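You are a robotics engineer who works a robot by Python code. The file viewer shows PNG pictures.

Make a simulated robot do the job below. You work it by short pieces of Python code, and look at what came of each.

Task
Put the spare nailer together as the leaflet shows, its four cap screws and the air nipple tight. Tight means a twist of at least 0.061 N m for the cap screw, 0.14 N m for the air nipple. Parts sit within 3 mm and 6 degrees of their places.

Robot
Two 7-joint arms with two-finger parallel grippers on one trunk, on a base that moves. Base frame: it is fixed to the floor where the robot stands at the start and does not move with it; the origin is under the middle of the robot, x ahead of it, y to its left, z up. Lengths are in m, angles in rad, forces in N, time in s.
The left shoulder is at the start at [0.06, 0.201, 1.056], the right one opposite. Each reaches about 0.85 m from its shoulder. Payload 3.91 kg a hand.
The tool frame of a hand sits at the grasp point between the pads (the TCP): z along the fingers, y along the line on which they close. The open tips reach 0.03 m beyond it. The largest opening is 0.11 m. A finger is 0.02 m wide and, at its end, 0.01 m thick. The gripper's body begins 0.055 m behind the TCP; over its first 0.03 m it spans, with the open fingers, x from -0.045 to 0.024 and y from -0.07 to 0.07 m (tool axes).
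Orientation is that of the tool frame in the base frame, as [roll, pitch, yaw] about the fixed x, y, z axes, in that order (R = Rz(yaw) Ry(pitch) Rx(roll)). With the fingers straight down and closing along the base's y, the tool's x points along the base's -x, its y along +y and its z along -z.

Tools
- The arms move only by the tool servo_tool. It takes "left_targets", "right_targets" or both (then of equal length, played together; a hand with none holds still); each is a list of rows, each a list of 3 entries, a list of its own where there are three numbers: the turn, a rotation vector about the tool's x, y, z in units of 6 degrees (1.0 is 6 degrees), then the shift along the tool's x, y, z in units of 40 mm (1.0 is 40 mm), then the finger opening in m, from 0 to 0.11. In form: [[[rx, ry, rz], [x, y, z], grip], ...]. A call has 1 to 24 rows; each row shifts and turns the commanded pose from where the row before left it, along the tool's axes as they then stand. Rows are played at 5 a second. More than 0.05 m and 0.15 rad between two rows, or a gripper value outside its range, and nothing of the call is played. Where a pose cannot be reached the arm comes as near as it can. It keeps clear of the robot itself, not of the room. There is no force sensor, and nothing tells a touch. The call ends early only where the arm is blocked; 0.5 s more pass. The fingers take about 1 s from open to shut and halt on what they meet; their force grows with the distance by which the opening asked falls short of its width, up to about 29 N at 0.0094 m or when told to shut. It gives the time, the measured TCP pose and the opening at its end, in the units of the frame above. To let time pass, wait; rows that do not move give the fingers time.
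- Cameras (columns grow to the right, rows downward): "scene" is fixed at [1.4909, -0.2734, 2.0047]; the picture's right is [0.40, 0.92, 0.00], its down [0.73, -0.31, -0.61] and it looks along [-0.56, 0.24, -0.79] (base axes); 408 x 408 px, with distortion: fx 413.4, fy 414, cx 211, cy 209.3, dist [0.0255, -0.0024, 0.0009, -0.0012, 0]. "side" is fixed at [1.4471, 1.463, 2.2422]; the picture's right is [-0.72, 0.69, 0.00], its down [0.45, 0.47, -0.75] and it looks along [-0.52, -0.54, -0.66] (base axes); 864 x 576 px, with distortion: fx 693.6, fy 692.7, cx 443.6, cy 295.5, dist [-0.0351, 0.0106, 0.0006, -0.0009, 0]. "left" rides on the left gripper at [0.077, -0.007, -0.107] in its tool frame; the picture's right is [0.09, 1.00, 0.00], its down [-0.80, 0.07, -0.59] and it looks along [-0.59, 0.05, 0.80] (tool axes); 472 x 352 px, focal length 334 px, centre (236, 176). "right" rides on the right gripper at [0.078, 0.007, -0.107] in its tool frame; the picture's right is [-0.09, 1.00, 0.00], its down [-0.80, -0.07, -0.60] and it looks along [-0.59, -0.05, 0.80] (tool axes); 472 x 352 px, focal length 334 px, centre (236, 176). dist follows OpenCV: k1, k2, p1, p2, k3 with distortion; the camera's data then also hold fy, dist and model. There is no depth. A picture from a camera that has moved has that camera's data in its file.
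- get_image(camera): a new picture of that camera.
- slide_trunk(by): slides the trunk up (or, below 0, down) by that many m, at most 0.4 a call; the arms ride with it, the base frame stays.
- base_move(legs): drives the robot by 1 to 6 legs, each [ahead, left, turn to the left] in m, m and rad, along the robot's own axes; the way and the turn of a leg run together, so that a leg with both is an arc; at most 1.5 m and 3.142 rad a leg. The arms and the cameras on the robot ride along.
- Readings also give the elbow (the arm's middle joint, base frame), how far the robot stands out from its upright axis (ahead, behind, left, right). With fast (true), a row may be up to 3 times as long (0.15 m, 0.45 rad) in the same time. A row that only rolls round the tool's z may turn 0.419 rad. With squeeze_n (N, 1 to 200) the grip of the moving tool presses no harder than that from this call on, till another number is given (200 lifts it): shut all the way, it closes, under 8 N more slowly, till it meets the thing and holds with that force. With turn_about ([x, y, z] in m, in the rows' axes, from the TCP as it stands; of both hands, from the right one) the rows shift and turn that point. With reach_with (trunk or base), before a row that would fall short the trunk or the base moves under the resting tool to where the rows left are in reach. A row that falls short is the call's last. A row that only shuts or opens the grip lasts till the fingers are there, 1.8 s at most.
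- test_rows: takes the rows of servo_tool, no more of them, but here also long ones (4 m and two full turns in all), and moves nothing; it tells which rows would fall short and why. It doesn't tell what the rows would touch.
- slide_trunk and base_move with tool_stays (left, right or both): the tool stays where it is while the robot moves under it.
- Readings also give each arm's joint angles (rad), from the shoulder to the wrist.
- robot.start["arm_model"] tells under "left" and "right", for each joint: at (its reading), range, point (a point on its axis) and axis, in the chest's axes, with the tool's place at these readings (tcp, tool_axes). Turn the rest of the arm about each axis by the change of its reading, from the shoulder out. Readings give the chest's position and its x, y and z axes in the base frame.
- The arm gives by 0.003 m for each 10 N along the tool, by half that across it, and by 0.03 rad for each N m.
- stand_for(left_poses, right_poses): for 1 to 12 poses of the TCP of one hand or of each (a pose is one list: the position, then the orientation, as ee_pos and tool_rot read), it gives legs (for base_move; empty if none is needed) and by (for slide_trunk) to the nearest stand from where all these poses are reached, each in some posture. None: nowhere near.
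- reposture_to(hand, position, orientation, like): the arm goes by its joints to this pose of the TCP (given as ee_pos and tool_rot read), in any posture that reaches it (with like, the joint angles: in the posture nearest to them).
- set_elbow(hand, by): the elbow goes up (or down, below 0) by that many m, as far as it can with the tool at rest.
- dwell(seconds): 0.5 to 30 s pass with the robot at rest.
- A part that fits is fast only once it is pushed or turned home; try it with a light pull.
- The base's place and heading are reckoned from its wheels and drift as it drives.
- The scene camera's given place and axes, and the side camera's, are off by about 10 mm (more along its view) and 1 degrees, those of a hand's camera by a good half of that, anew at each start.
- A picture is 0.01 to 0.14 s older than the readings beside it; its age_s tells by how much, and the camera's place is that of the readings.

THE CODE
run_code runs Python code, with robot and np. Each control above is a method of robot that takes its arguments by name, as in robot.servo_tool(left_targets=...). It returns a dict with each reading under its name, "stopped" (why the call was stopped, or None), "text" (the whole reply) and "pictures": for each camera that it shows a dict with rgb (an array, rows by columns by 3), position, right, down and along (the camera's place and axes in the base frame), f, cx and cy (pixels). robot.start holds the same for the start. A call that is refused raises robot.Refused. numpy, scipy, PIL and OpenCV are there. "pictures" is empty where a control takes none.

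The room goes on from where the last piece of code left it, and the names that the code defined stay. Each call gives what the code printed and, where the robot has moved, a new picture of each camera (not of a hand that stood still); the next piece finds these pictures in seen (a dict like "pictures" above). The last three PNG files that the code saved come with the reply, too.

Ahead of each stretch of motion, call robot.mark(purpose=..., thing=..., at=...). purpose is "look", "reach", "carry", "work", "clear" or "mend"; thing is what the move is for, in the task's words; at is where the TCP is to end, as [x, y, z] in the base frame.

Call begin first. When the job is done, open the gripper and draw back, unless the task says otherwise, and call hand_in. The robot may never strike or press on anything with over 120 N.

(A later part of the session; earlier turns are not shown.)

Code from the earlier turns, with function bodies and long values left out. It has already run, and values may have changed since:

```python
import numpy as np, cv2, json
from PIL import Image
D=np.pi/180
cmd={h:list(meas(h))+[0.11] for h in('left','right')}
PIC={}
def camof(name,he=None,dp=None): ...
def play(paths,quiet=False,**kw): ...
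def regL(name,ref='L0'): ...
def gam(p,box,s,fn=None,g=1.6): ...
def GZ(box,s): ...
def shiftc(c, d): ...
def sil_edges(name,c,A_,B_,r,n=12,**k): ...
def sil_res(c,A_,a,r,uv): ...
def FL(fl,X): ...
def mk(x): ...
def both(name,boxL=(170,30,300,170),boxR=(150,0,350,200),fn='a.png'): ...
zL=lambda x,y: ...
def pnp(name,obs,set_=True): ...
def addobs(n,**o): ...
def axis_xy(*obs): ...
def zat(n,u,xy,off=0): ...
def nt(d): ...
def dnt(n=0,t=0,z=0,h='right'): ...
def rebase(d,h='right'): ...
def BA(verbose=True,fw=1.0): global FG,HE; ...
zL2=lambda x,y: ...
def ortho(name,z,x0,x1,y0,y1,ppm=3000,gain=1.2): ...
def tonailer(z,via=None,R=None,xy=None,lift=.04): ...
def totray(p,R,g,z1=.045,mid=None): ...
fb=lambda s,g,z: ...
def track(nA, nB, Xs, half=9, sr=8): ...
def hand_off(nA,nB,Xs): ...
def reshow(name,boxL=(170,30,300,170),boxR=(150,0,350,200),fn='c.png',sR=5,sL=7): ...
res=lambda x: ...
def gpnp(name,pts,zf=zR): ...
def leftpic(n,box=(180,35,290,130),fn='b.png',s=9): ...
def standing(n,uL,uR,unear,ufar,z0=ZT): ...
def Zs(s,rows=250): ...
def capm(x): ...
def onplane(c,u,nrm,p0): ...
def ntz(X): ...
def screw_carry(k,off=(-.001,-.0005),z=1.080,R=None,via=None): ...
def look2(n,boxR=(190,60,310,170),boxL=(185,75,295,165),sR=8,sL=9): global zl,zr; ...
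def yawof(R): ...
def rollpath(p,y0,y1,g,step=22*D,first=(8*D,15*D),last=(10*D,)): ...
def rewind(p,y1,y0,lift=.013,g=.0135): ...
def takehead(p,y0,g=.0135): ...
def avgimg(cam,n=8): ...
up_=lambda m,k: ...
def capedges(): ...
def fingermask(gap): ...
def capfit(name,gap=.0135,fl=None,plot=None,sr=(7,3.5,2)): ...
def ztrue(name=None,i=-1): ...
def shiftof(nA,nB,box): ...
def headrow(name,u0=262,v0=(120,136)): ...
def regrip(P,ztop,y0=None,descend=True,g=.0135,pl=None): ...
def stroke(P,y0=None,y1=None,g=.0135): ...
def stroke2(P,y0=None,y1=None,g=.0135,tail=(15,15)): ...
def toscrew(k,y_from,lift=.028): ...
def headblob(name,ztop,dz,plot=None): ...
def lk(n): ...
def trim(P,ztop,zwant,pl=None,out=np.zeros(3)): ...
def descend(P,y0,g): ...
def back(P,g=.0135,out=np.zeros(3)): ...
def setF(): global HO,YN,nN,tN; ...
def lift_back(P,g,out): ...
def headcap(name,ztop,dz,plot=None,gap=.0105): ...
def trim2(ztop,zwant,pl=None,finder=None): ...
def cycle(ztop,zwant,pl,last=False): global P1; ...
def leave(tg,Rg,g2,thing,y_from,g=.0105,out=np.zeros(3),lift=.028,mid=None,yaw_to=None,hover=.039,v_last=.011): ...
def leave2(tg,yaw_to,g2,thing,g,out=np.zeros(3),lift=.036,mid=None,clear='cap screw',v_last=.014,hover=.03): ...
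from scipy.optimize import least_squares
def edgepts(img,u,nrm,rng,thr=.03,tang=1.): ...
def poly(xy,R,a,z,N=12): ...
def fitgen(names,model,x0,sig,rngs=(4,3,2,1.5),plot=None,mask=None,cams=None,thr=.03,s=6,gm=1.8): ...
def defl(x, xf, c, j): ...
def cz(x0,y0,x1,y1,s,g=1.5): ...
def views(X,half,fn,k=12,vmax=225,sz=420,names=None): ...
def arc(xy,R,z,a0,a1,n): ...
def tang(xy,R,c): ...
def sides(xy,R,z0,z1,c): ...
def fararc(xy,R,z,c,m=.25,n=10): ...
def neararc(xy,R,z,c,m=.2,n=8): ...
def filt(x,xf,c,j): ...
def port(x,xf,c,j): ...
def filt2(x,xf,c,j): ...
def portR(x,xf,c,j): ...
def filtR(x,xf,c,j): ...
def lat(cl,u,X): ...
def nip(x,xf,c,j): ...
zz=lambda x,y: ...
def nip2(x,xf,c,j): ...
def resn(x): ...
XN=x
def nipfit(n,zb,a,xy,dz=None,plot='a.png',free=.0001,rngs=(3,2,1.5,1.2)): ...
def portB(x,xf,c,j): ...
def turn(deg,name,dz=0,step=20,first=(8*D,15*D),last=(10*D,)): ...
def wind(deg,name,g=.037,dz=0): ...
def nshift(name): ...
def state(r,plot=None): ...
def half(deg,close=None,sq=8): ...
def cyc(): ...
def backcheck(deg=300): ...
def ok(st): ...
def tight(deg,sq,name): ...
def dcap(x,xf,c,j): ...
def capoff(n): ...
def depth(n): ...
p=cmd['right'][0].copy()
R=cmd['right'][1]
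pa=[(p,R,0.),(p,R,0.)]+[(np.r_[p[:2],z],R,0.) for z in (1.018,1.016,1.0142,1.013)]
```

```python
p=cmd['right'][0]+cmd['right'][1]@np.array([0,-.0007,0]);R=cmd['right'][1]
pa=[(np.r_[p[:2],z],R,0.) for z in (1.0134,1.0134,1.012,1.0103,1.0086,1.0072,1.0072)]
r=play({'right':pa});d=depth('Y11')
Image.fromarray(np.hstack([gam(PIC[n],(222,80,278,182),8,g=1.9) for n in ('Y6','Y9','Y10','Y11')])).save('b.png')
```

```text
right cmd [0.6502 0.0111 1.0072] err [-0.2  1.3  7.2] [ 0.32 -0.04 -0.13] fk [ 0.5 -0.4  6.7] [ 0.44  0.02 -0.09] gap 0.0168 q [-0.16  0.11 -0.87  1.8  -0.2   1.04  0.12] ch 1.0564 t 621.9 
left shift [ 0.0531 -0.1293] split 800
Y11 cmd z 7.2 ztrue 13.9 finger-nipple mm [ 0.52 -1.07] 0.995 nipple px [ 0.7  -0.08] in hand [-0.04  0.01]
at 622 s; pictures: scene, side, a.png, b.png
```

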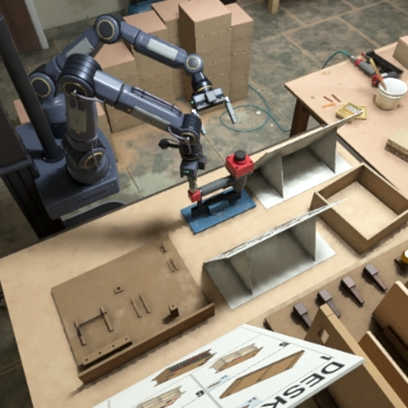

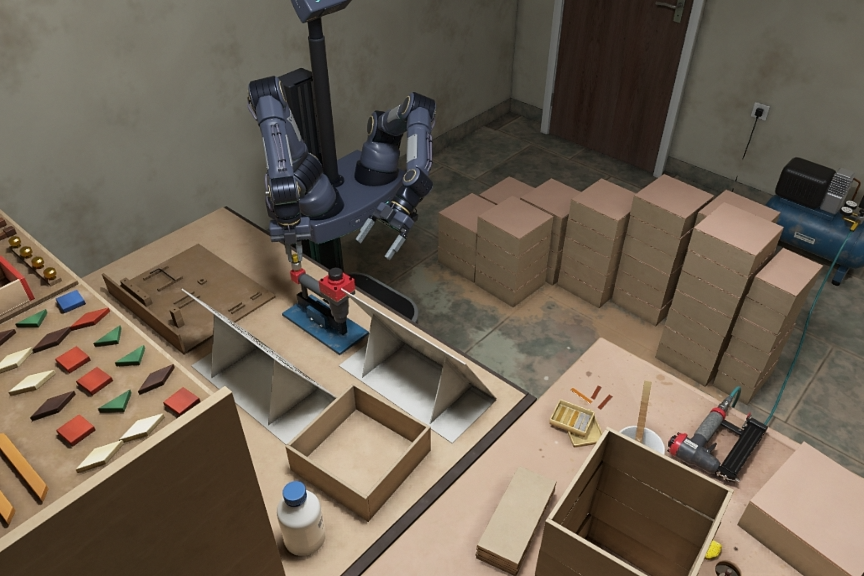

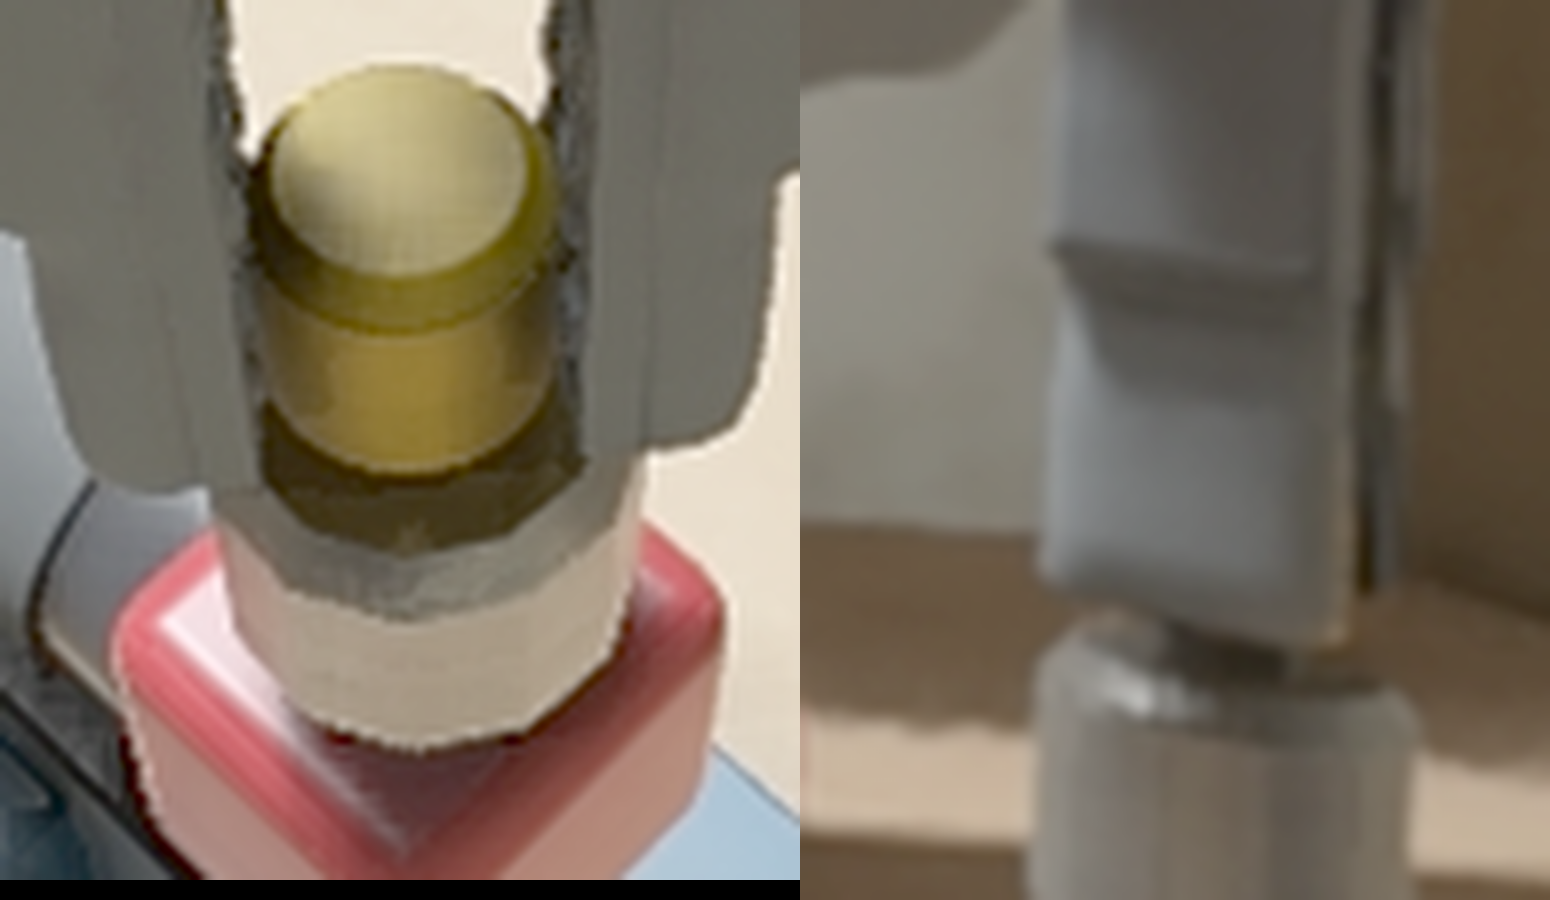

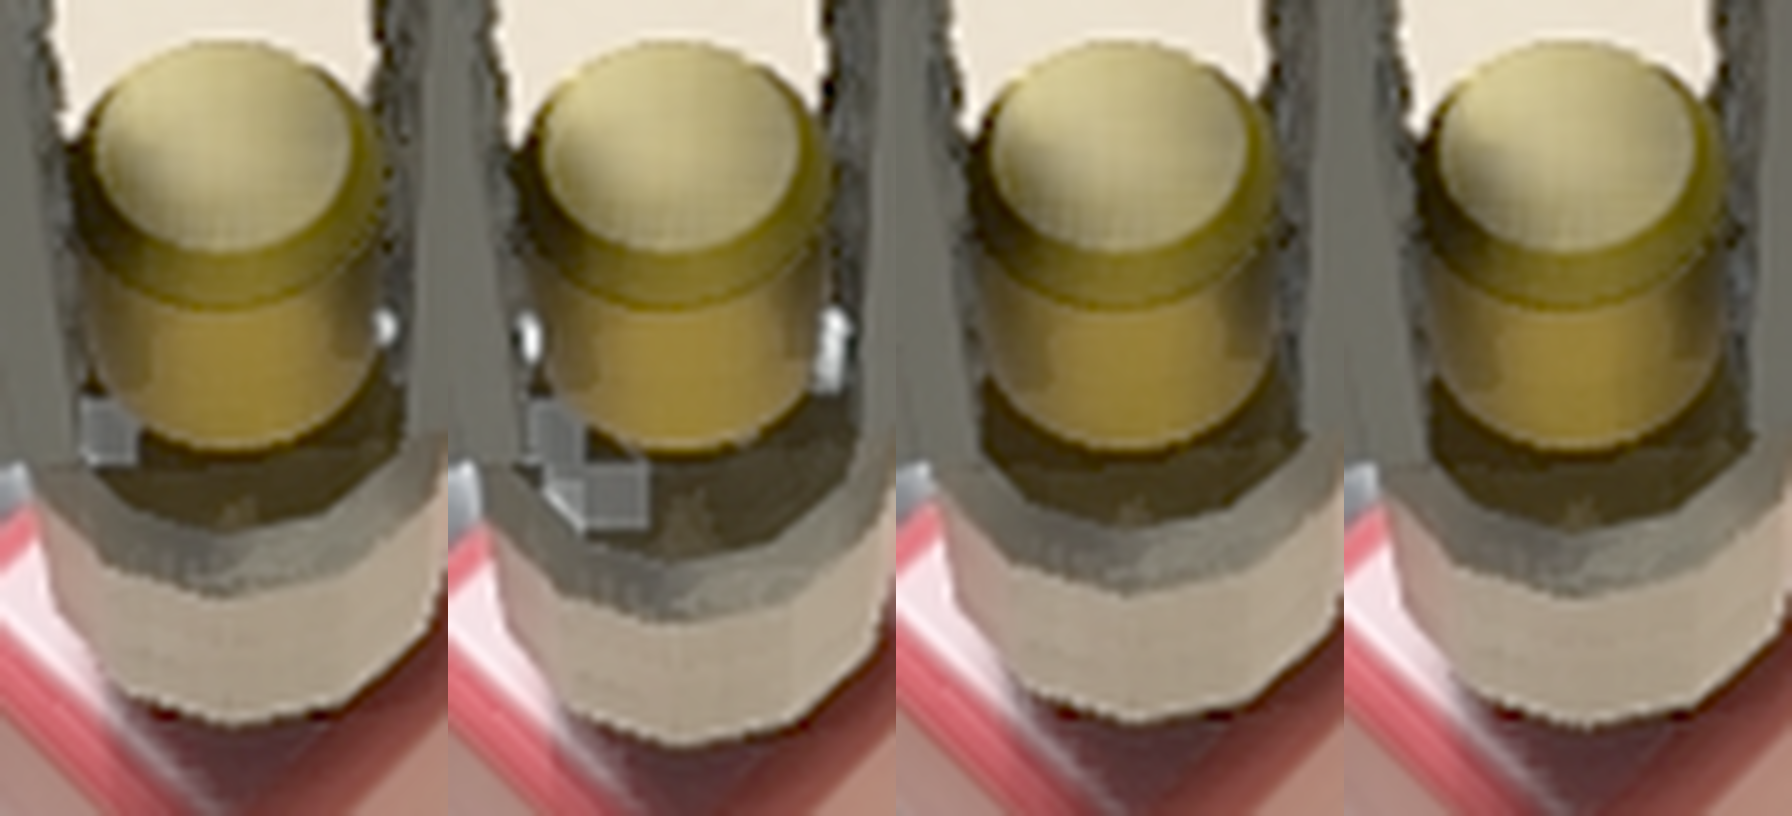

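```python
p=cmd['right'][0].copy();R=cmd['right'][1]
pa=[(np.r_[p[:2],z],R,0.) for z in (1.009,1.0112,1.013,1.014,1.0146,1.0146)]
r=play({'right':pa});d=depth('Y12')
```

```text
right cmd [0.6502 0.0111 1.0146] err [-0.  -0.2  0.7] [ 0.25 -0.14 -0.13] fk [-0.3 -1.4  2.5] [ 0.49 -0.07 -0.09] gap 0.0168 q [-0.17  0.1  -0.87  1.8  -0.22  1.05  0.13] ch 1.0553 t 623.2 
left shift [-0.5099  0.1715] split 800
Y12 cmd z 14.6 ztrue 15.4 finger-nipple mm [0.11 0.27] 0.996 nipple px [-0.66 -0.14] in hand [-0.03  0.01]
at 623 s; pictures: scene, side, a.png
```

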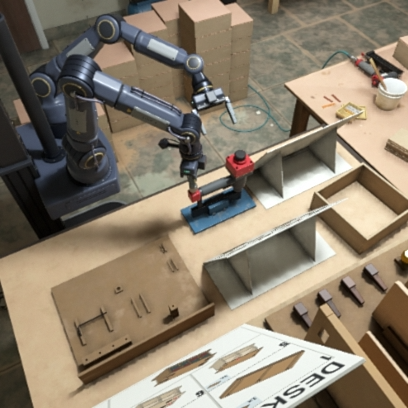

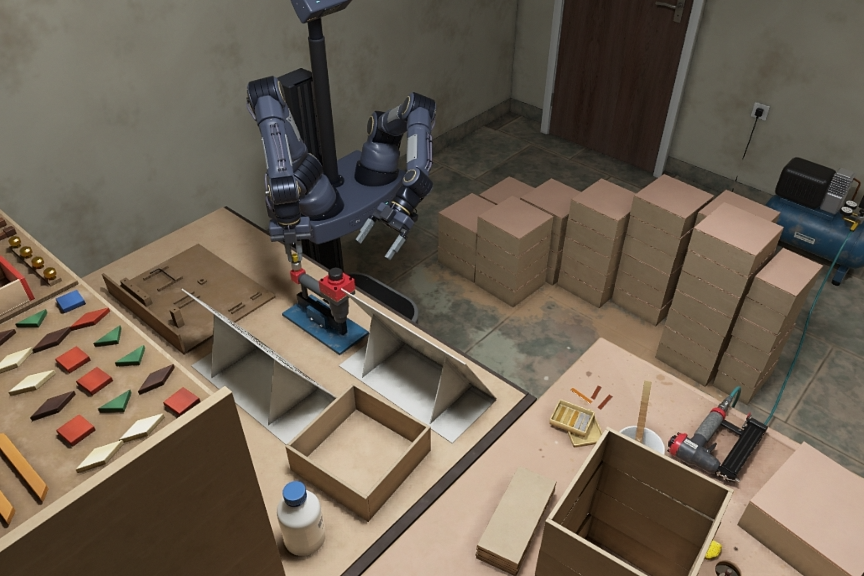

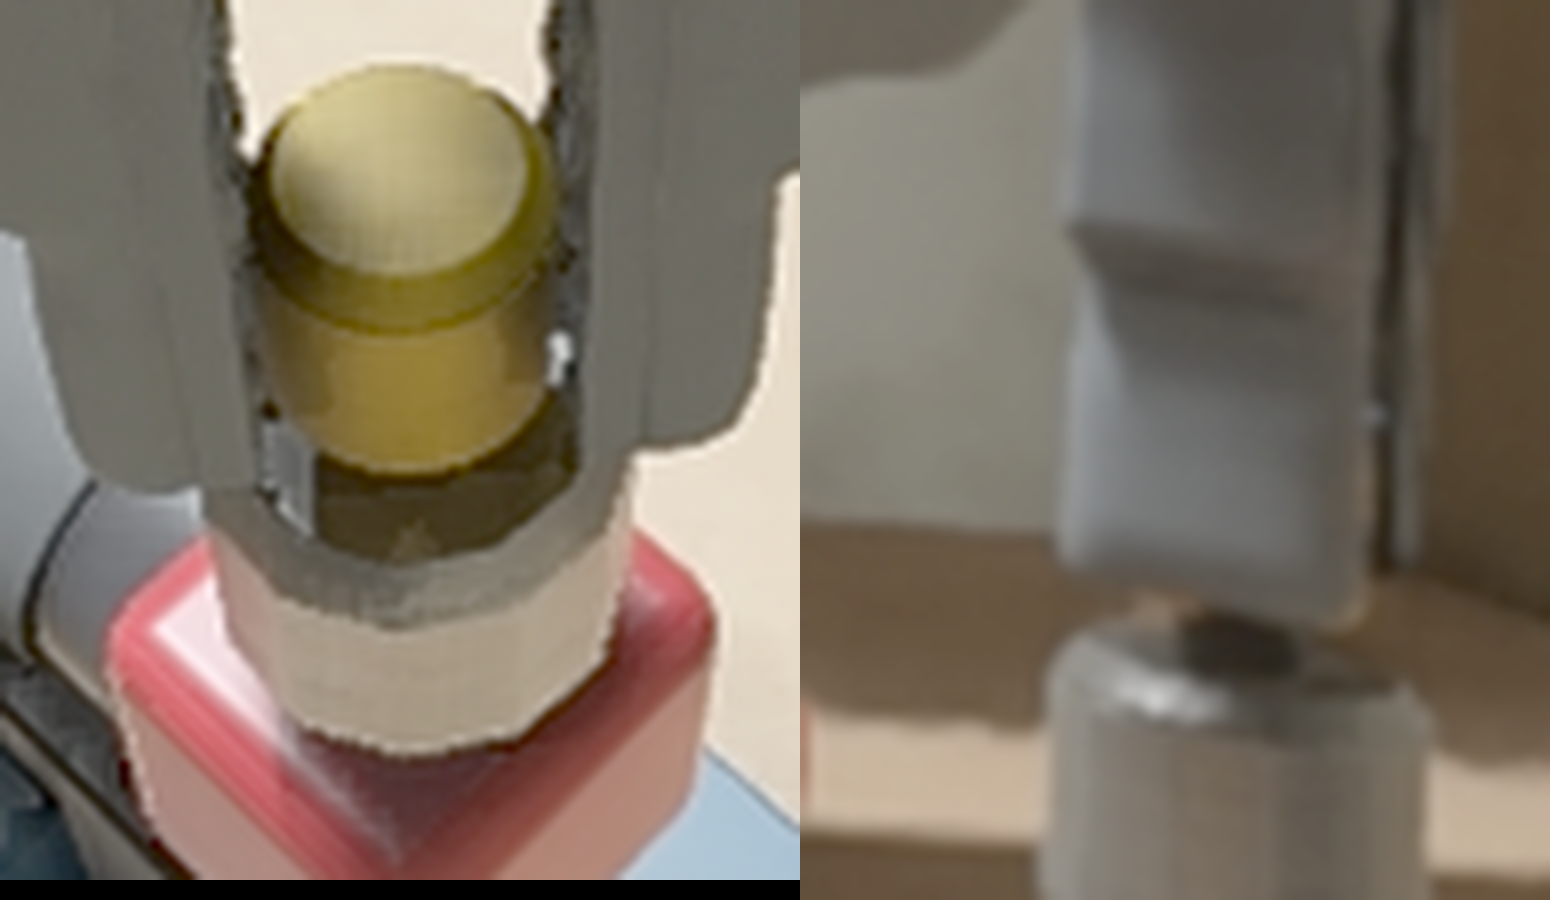

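```python
p=cmd['right'][0]-.0002*np.array([.416,.909,0]);R=cmd['right'][1]
pa=[(np.r_[p[:2],z],R,0.) for z in (1.014,1.013,1.012,1.012)]
r=play({'right':pa});d=depth('Y13')
def nearv(names):
    Image.fromarray(np.vstack([gam(PIC[n],(215,85,285,125),14,g=1.9) for n in names])).save('b.png')
for n in ('Y5','Y6','Y7','Y8','Y9','Y10','Y11','Y12','Y13'): print(n,shiftof('Y6',n,(222,62,276,112)))
```

```text
right cmd [0.6501 0.0109 1.012 ] err [-1.   0.1  2.4] [ 0.32 -0.04 -0.13] fk [-0.  -0.8  3.6] [ 0.56 -0.13 -0.01] gap 0.0168 q [-0.17  0.1  -0.87  1.8  -0.22  1.05  0.13] ch 1.0555 t 624.1 
left shift [-0.3846  0.0563] split 800
Y13 cmd z 12.0 ztrue 14.3 finger-nipple mm [ 0.28 -1.  ] 0.997 nipple px [-0.3  -0.12] in hand [0.03 0.02]
Y5 (array([0.02, 0.4 ]), 0.994)
Y6 (array([0., 0.]), 1.0)
Y7 (array([-0.86, -1.87]), 0.993)
Y8 (array([-0.98,  0.32]), 0.993)
Y9 (array([-0.22, -2.13]), 0.972)
Y10 (array([-0.86,  0.18]), 0.994)
Y11 (array([-0.74, -0.36]), 0.992)
Y12 (array([ 0.17, -1.02]), 0.996)
Y13 (array([-0.49, -0.31]), 0.993)
at 624 s; pictures: scene, side, a.png
```

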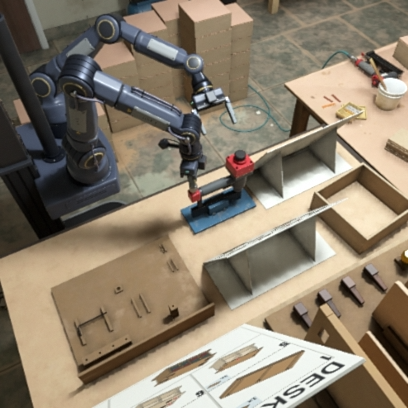

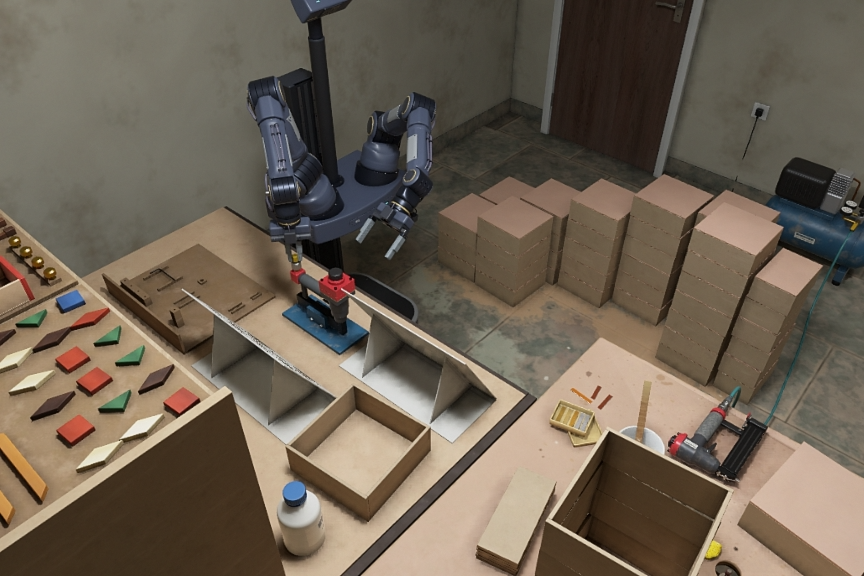

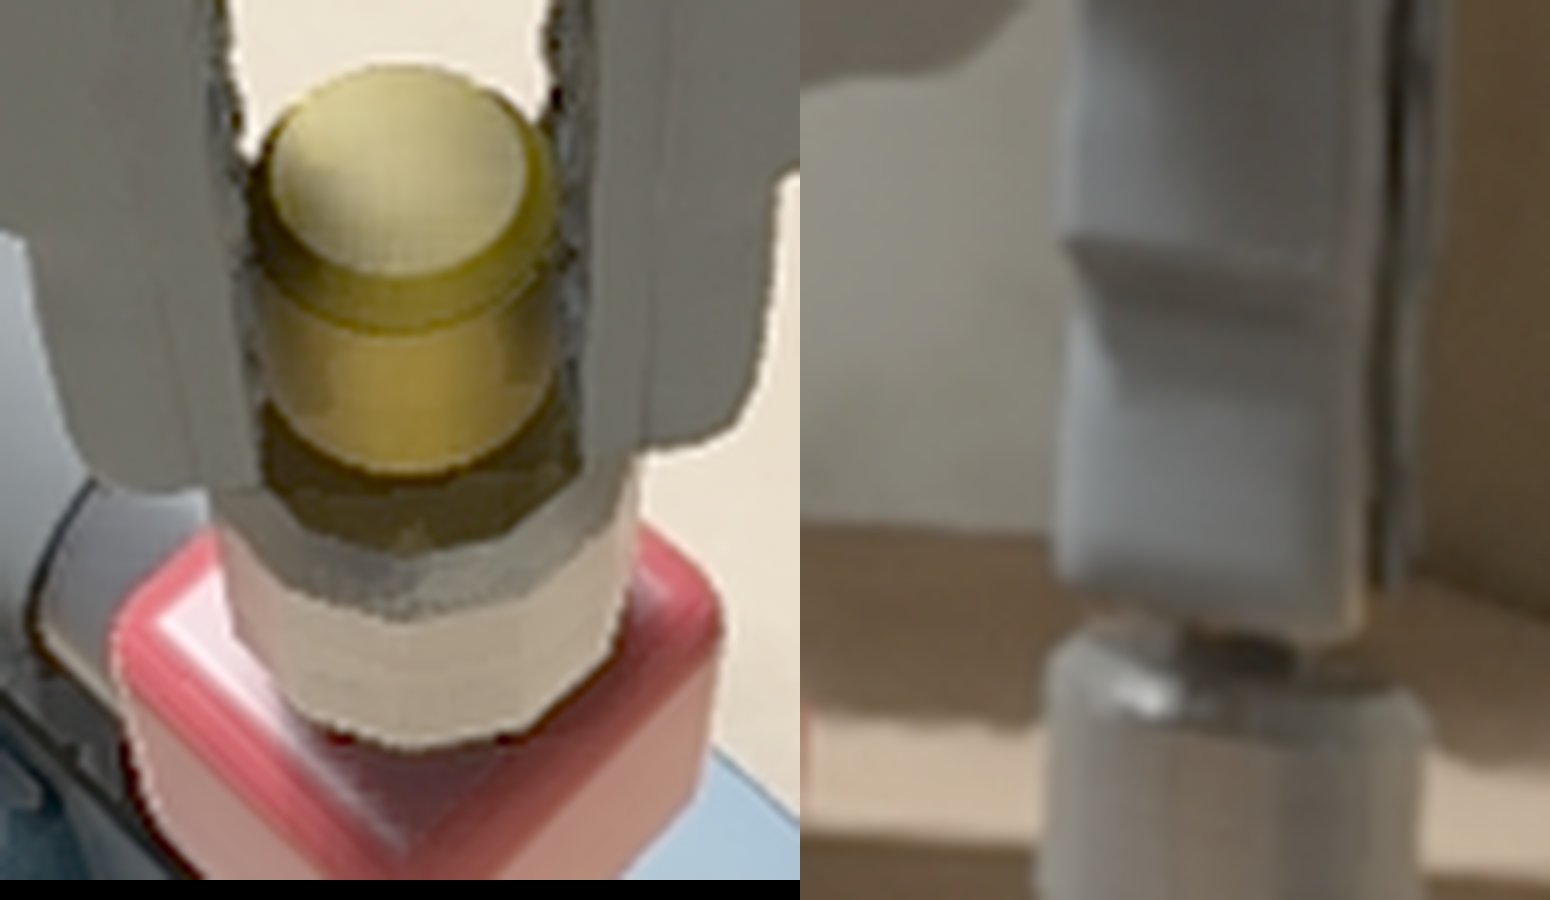

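```python
def capedge(n):
    im=PIC[n]['rgb'].astype(np.float32);out=[]
    # top face ellipse by sub-pixel edges
    c0=np.array([249.2,162.3]);img=(PIC[n]['rgb']/255.)**(1/1.8);P=[]
    for a in np.linspace(0,2*np.pi,72,endpoint=False):
        nr=np.array([np.cos(a)/16,np.sin(a)/13.3]);nr/=np.linalg.norm(nr);q=edgepts(img,c0+[16*np.cos(a),13.3*np.sin(a)],nr,2.)
        if q is not None: P.append(q)
    P=np.array(P);so=least_squares(lambda x:(np.hypot((P[:,0]-x[0])/x[2],(P[:,1]-x[1])/x[3])-1)*14,[*c0,16,13.3],loss='cauchy',f_scale=.25)
    B=[edgepts(img,np.array([x,125.8+ (x-248)**2/40]),np.array([0,1.]),2.) for x in np.arange(243,254)];b=np.mean([q[1] for q in B if q is not None])
    return np.round(so.x,2),round(b,2)
for n in ('Y3','Y4','Y5','Y6','Y7','Y8','Y9','Y10','Y11','Y12','Y13'): print(n,*capedge(n))
Image.fromarray(np.vstack([np.hstack([gam(PIC['L'+n],(12,68,54,102),11,g=1.7) for n in ns]) for ns in (('Y4','Y5','Y6','Y7'),('Y8','Y9','Y12','Y13'))])).save('a.png')
```

```text
Y3 [249.62 162.72  15.85  13.14] 126.17
Y4 [249.59 162.72  15.84  13.16] 125.58
Y5 [249.68 162.75  15.84  13.16] 125.53
Y6 [249.67 163.29  16.03  13.34] 125.53
Y7 [249.75 163.25  16.08  13.32] 125.5
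Y8 [249.78 163.23  16.07  13.3 ] 125.53
Y9 [249.8  163.26  16.12  13.32] 125.5
Y10 [249.77 163.26  16.07  13.31] 125.53
Y11 [249.74 163.26  16.03  13.33] 125.54
Y12 [249.73 163.27  16.04  13.32] 125.53
Y13 [249.76 163.26  16.05  13.33] 125.53
at 624 s; pictures: a.png
```

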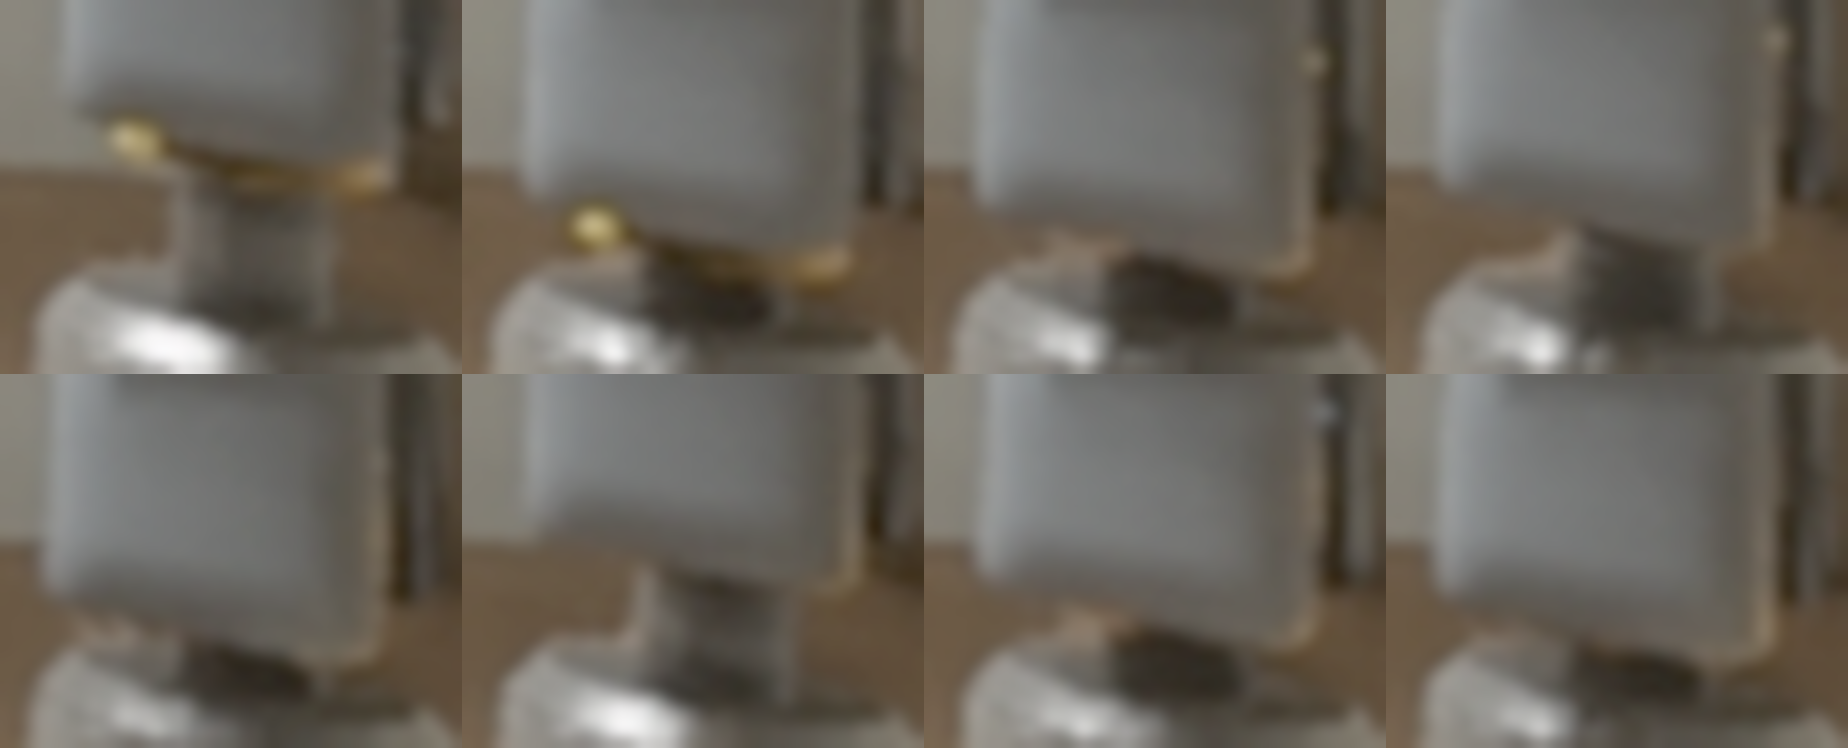

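```python
p=cmd['right'][0]-.0002*np.array([.416,.909,0])+cmd['right'][1]@np.array([0,-.0002,0]);R=cmd['right'][1]
pa=[(np.r_[p[:2],z],R,0.) for z in (1.011,1.0098,1.0086,1.0075,1.0075)]
r=play({'right':pa});d=depth('Y14');print(capedge('Y14'),shiftof('Y6','Y14',(222,62,276,112)))
```

```text
right cmd [0.6502 0.0106 1.0075] err [-1.2  0.4  6.6] [ 0.46 -0.14 -0.08] fk [ 0.7 -0.3  6.5] [ 0.58 -0.1  -0.12] gap 0.0168 q [-0.16  0.11 -0.87  1.8  -0.21  1.04  0.12] ch 1.0561 t 625.2 
left shift [-0.1848  0.0224] split 800
Y14 cmd z 7.5 ztrue 13.7 finger-nipple mm [ 0.19 -1.11] 0.997 nipple px [ 0.41 -0.05] in hand [-0.02  0.01]
(array([249.73, 163.27,  16.04,  13.32]), np.float64(125.53)) (array([-0.69, -0.28]), 0.99)
at 625 s; pictures: scene, side, a.png
```

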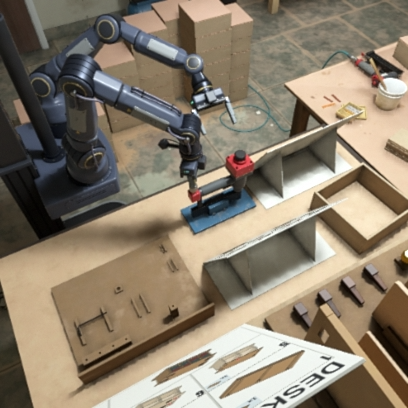

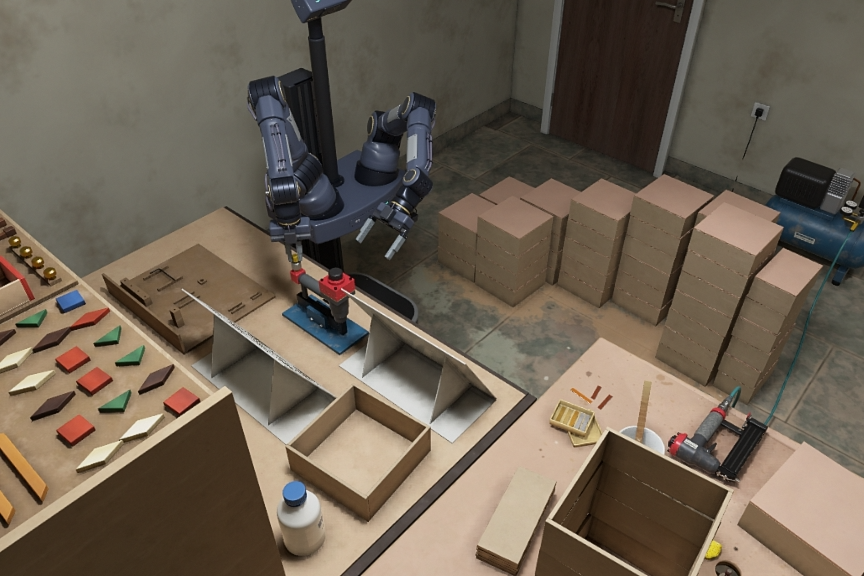

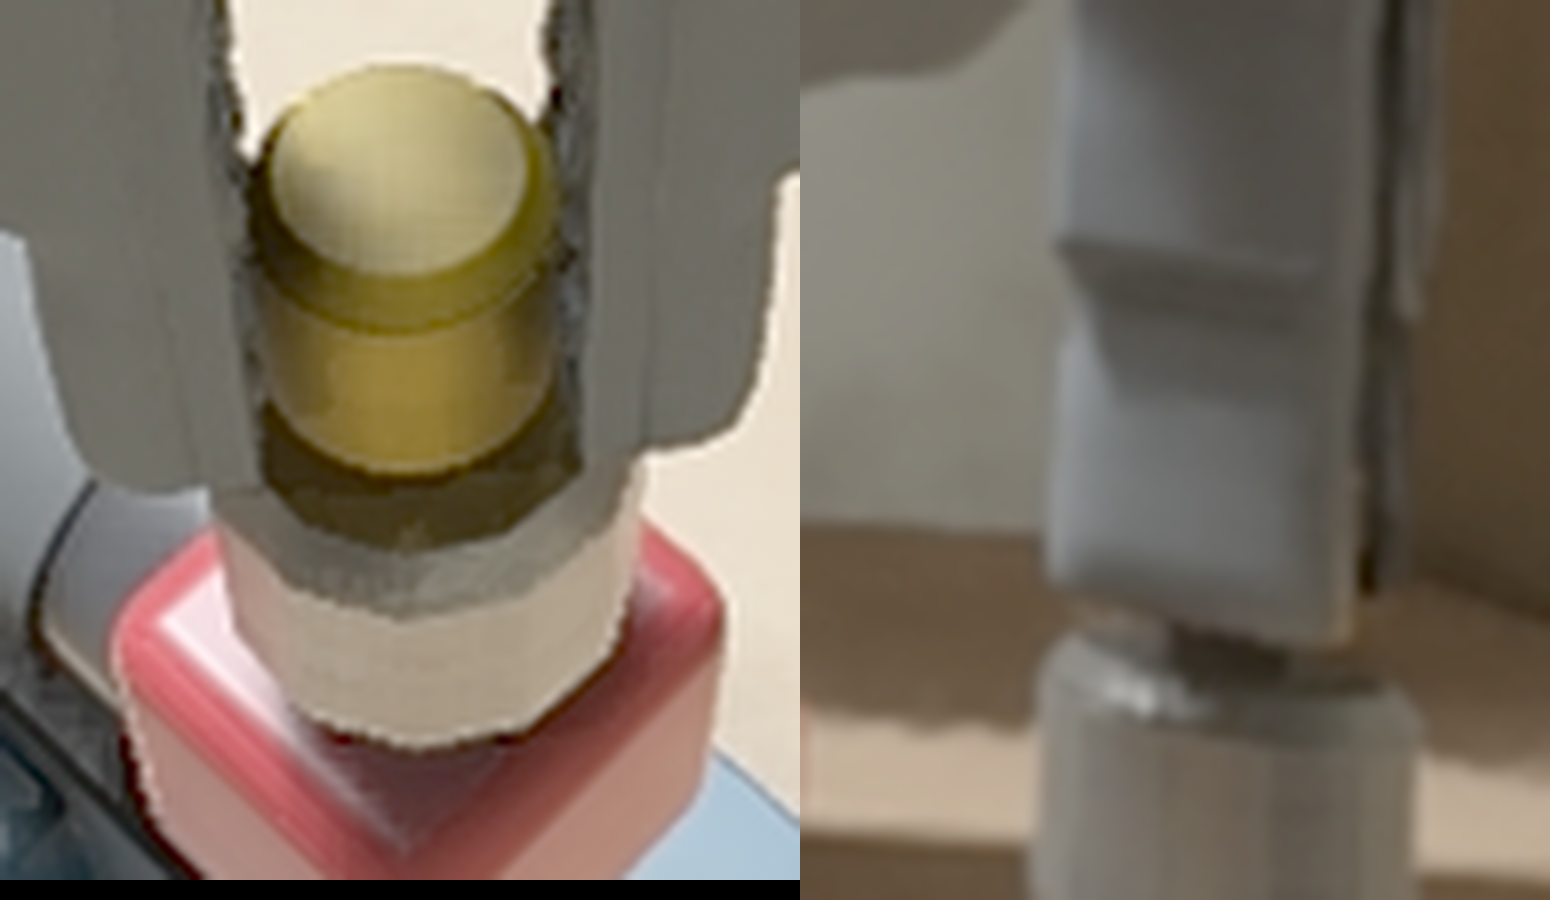

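```python
p=cmd['right'][0]+.0002*np.array([.416,.909,0])+cmd['right'][1]@np.array([0,.0002,0]);R=cmd['right'][1]
pa=[(np.r_[p[:2],z],R,0.) for z in (1.009,1.011,1.0124,1.0131,1.0135,1.01375,1.01375)]
r=play({'right':pa});d=depth('Y15');print(capedge('Y15'),shiftof('Y6','Y15',(222,62,276,112)))
```

```text
right cmd [0.6501 0.0109 1.0137] err [-1.   0.3  1. ] [ 0.24 -0.06  0.04] fk [-0.4 -0.8  2.4] [ 0.41 -0.09 -0.12] gap 0.0168 q [-0.17  0.1  -0.87  1.8  -0.22  1.05  0.13] ch 1.0572 t 626.7 
left shift [-0.0858 -0.0606] split 800
Y15 cmd z 13.7 ztrue 15.6 finger-nipple mm [ 0.5  -0.49] 0.997 nipple px [-0.36 -0.16] in hand [0.03 0.  ]
(array([249.73, 163.27,  16.02,  13.34]), np.float64(125.54)) (array([-0.54, -0.51]), 0.993)
at 627 s; pictures: scene, side, a.png
```

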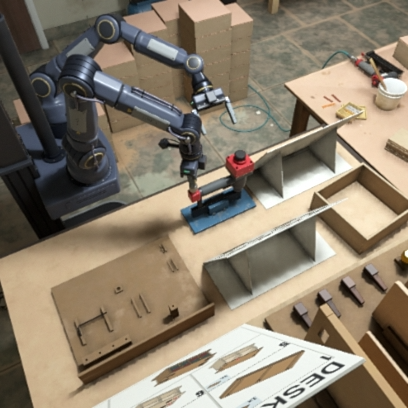

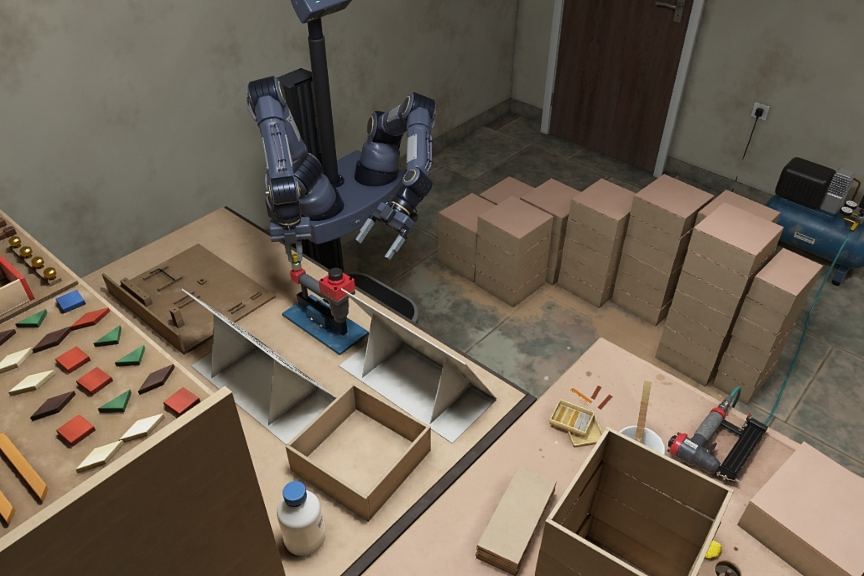

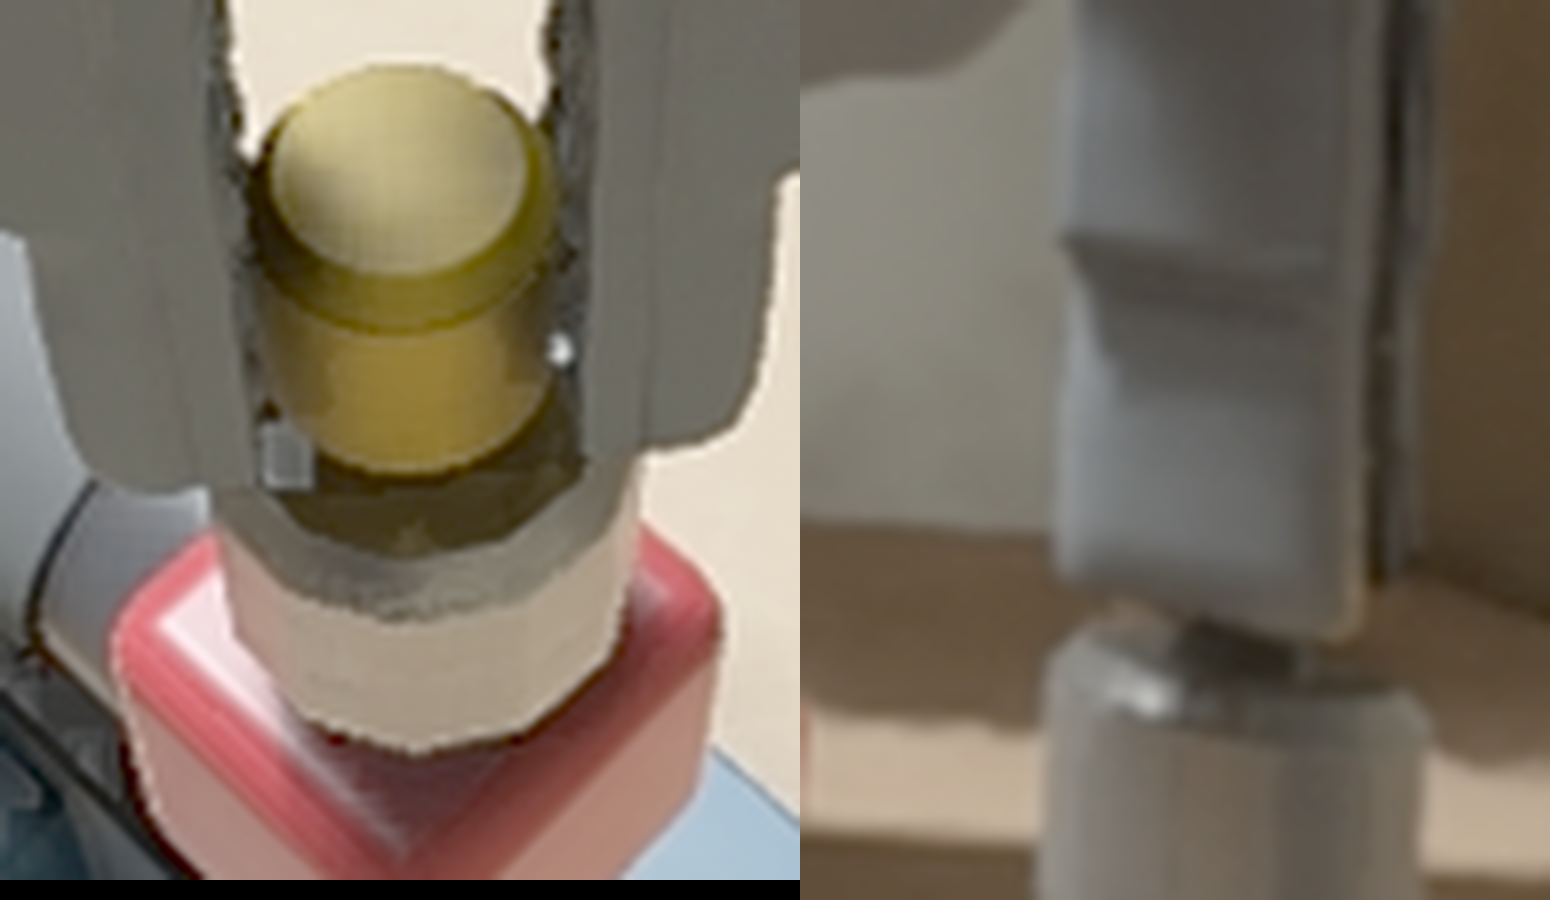

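```python
p=cmd['right'][0].copy();R=cmd['right'][1]
robot.mark(purpose='mend',thing='dust cap',at=[*p[:2],1.0095])
pa=[(np.r_[p[:2],z],R,0.) for z in (1.018,1.026,1.034,1.039,1.040,1.038,1.034,1.030,1.025,1.020,1.0165,1.014,1.012,1.0105,1.0095,1.0095)]
r=play({'right':pa});d=depth('Y16');print(capedge('Y16'),shiftof('Y6','Y16',(222,62,276,112)))
```

```text
right cmd [0.6501 0.0109 1.0095] err [-1.1  0.1  5.2] [ 0.33 -0.12  0.04] fk [-0.  -0.4  5.4] [ 0.35 -0.03 -0.18] gap 0.0168 q [-0.22  0.12 -0.94  1.8  -0.2   1.05  0.12] ch 1.0561 t 630.0 
left shift [ 0.016  -0.0453] split 800
Y16 cmd z 9.5 ztrue 14.4 finger-nipple mm [ 0.23 -0.76] 0.997 nipple px [ 0.28 -0.04] in hand [-0.02  0.01]
(array([249.7 , 163.29,  16.02,  13.33]), np.float64(125.53)) (array([-0.49, -0.15]), 0.992)
at 630 s; pictures: scene, side, a.png
```

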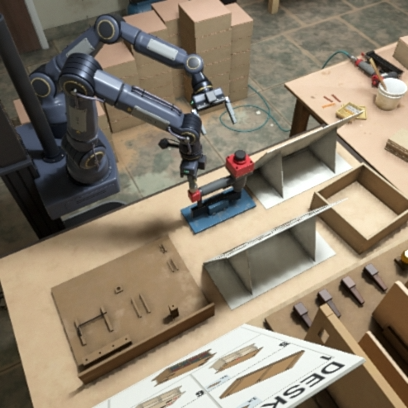

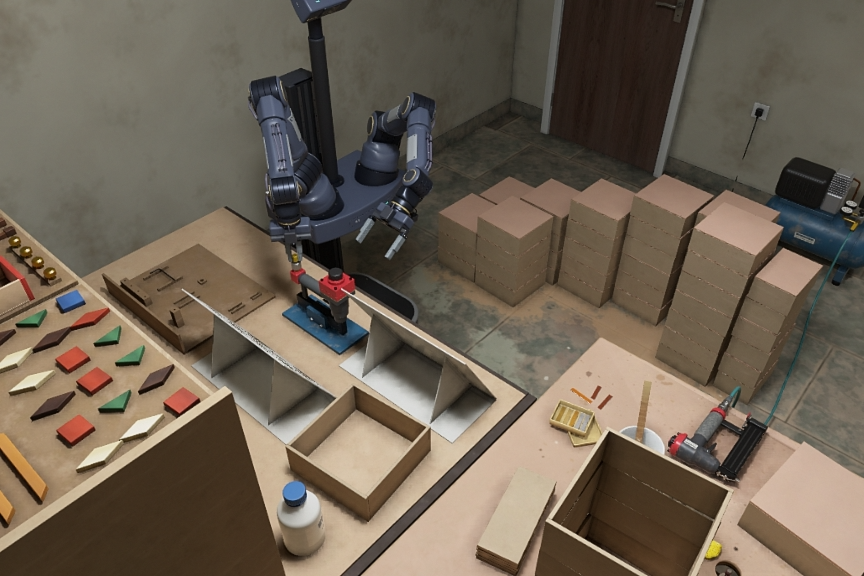

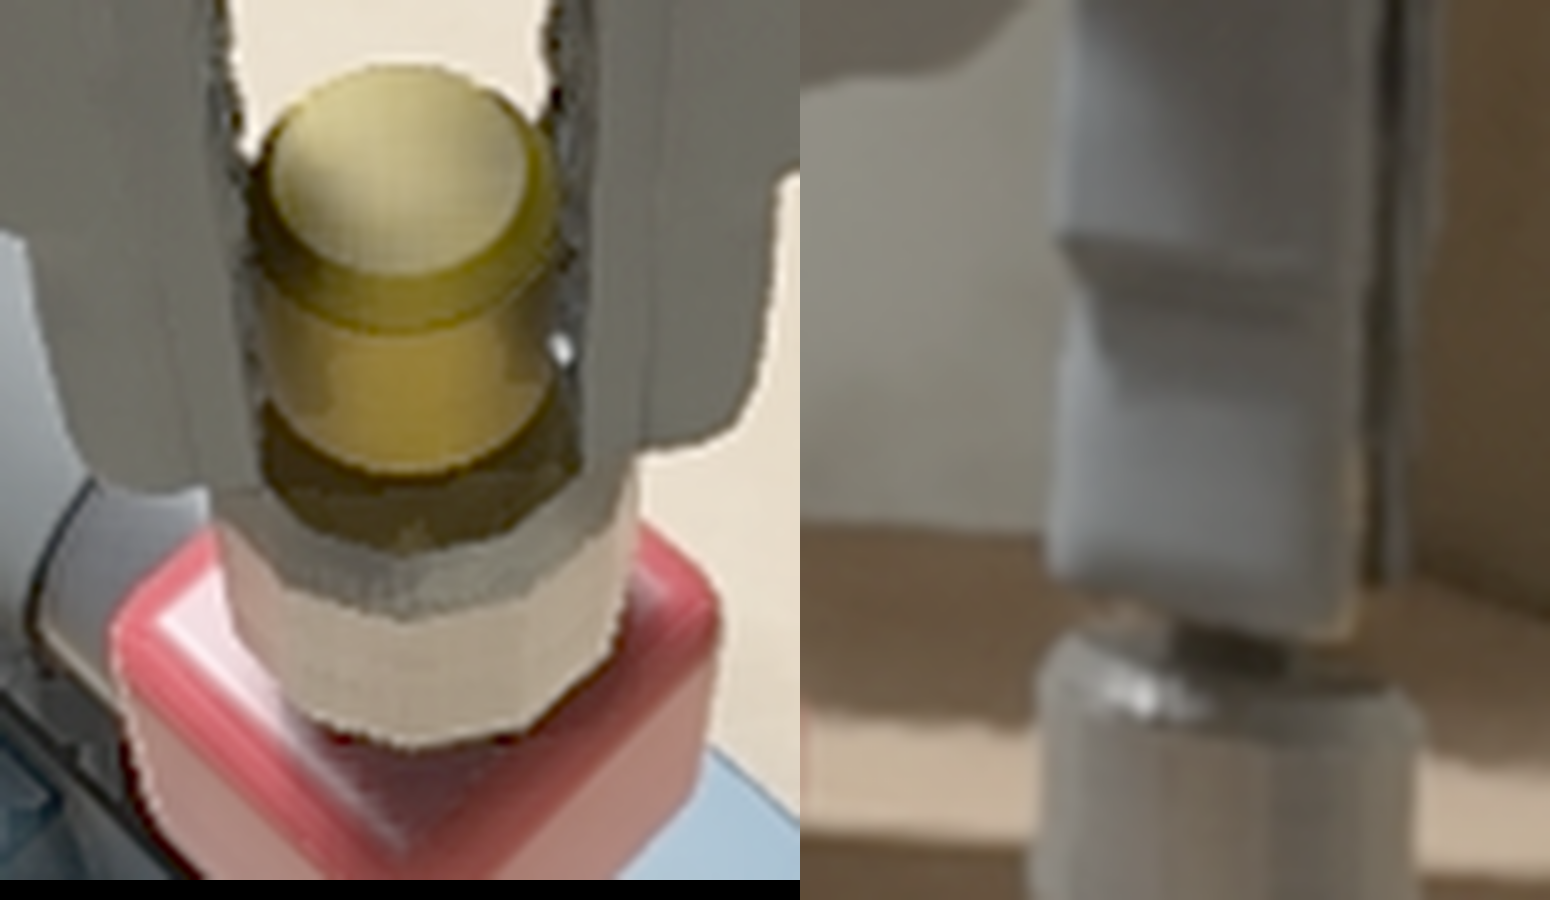

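```python
p=cmd['right'][0].copy();R=cmd['right'][1]
robot.mark(purpose='work',thing='dust cap',at=[*p[:2],1.0045])
pa=[(np.r_[p[:2],z],R,0.) for z in (1.008,1.006,1.0045,1.0045)]
r=play({'right':pa});d=depth('Y17');print(capedge('Y17'),shiftof('Y6','Y17',(222,62,276,112)))
pa=[(np.r_[p[:2],z],R,0.) for z in (1.007,1.010,1.012,1.0131,1.0135,1.01375,1.01375)]
r=play({'right':pa});d=depth('Y18');print(capedge('Y18'),shiftof('Y6','Y18',(222,62,276,112)),nshift('Y18'))
```

```text
right cmd [0.6501 0.0109 1.0045] err [-0.9 -0.1  7.9] [ 0.49 -0.09 -0.13] fk [ 0.4 -0.5  7.6] [ 0.5  -0.01 -0.1 ] gap 0.0168 q [-0.22  0.12 -0.94  1.8  -0.19  1.03  0.11] ch 1.0560 t 631.2 
left shift [-0.5238  0.2816] split 800
Y17 cmd z 4.5 ztrue 11.8 finger-nipple mm [ 0.81 -3.25] 0.993 nipple px [0.25 0.02] in hand [0.12 2.83]
(array([249.76, 165.41,  16.01,  13.18]), np.float64(127.4)) (array([-0.32,  0.56]), 0.973)
right cmd [0.6501 0.0109 1.0137] err [-0.6 -0.6 -0.1] [ 0.27 -0.01 -0.08] fk [ 0.1 -1.1  2. ] [ 0.37 -0.08  0.06] gap 0.0167 q [-0.22  0.11 -0.93  1.8  -0.2   1.05  0.12] ch 1.0554 t 632.9 
left shift [-0.0947 -0.4876] split 800
Y18 cmd z 13.7 ztrue 13.9 finger-nipple mm [ 0.5  -0.64] 0.997 nipple px [-0.11 -0.36] in hand [-0.    2.88]
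(array([249.73, 165.31,  16.01,  13.04]), np.float64(127.35)) (array([ 0.57, -1.28]), 0.993) [0.0795 0.2187]
at 633 s; pictures: scene, side, a.png
```

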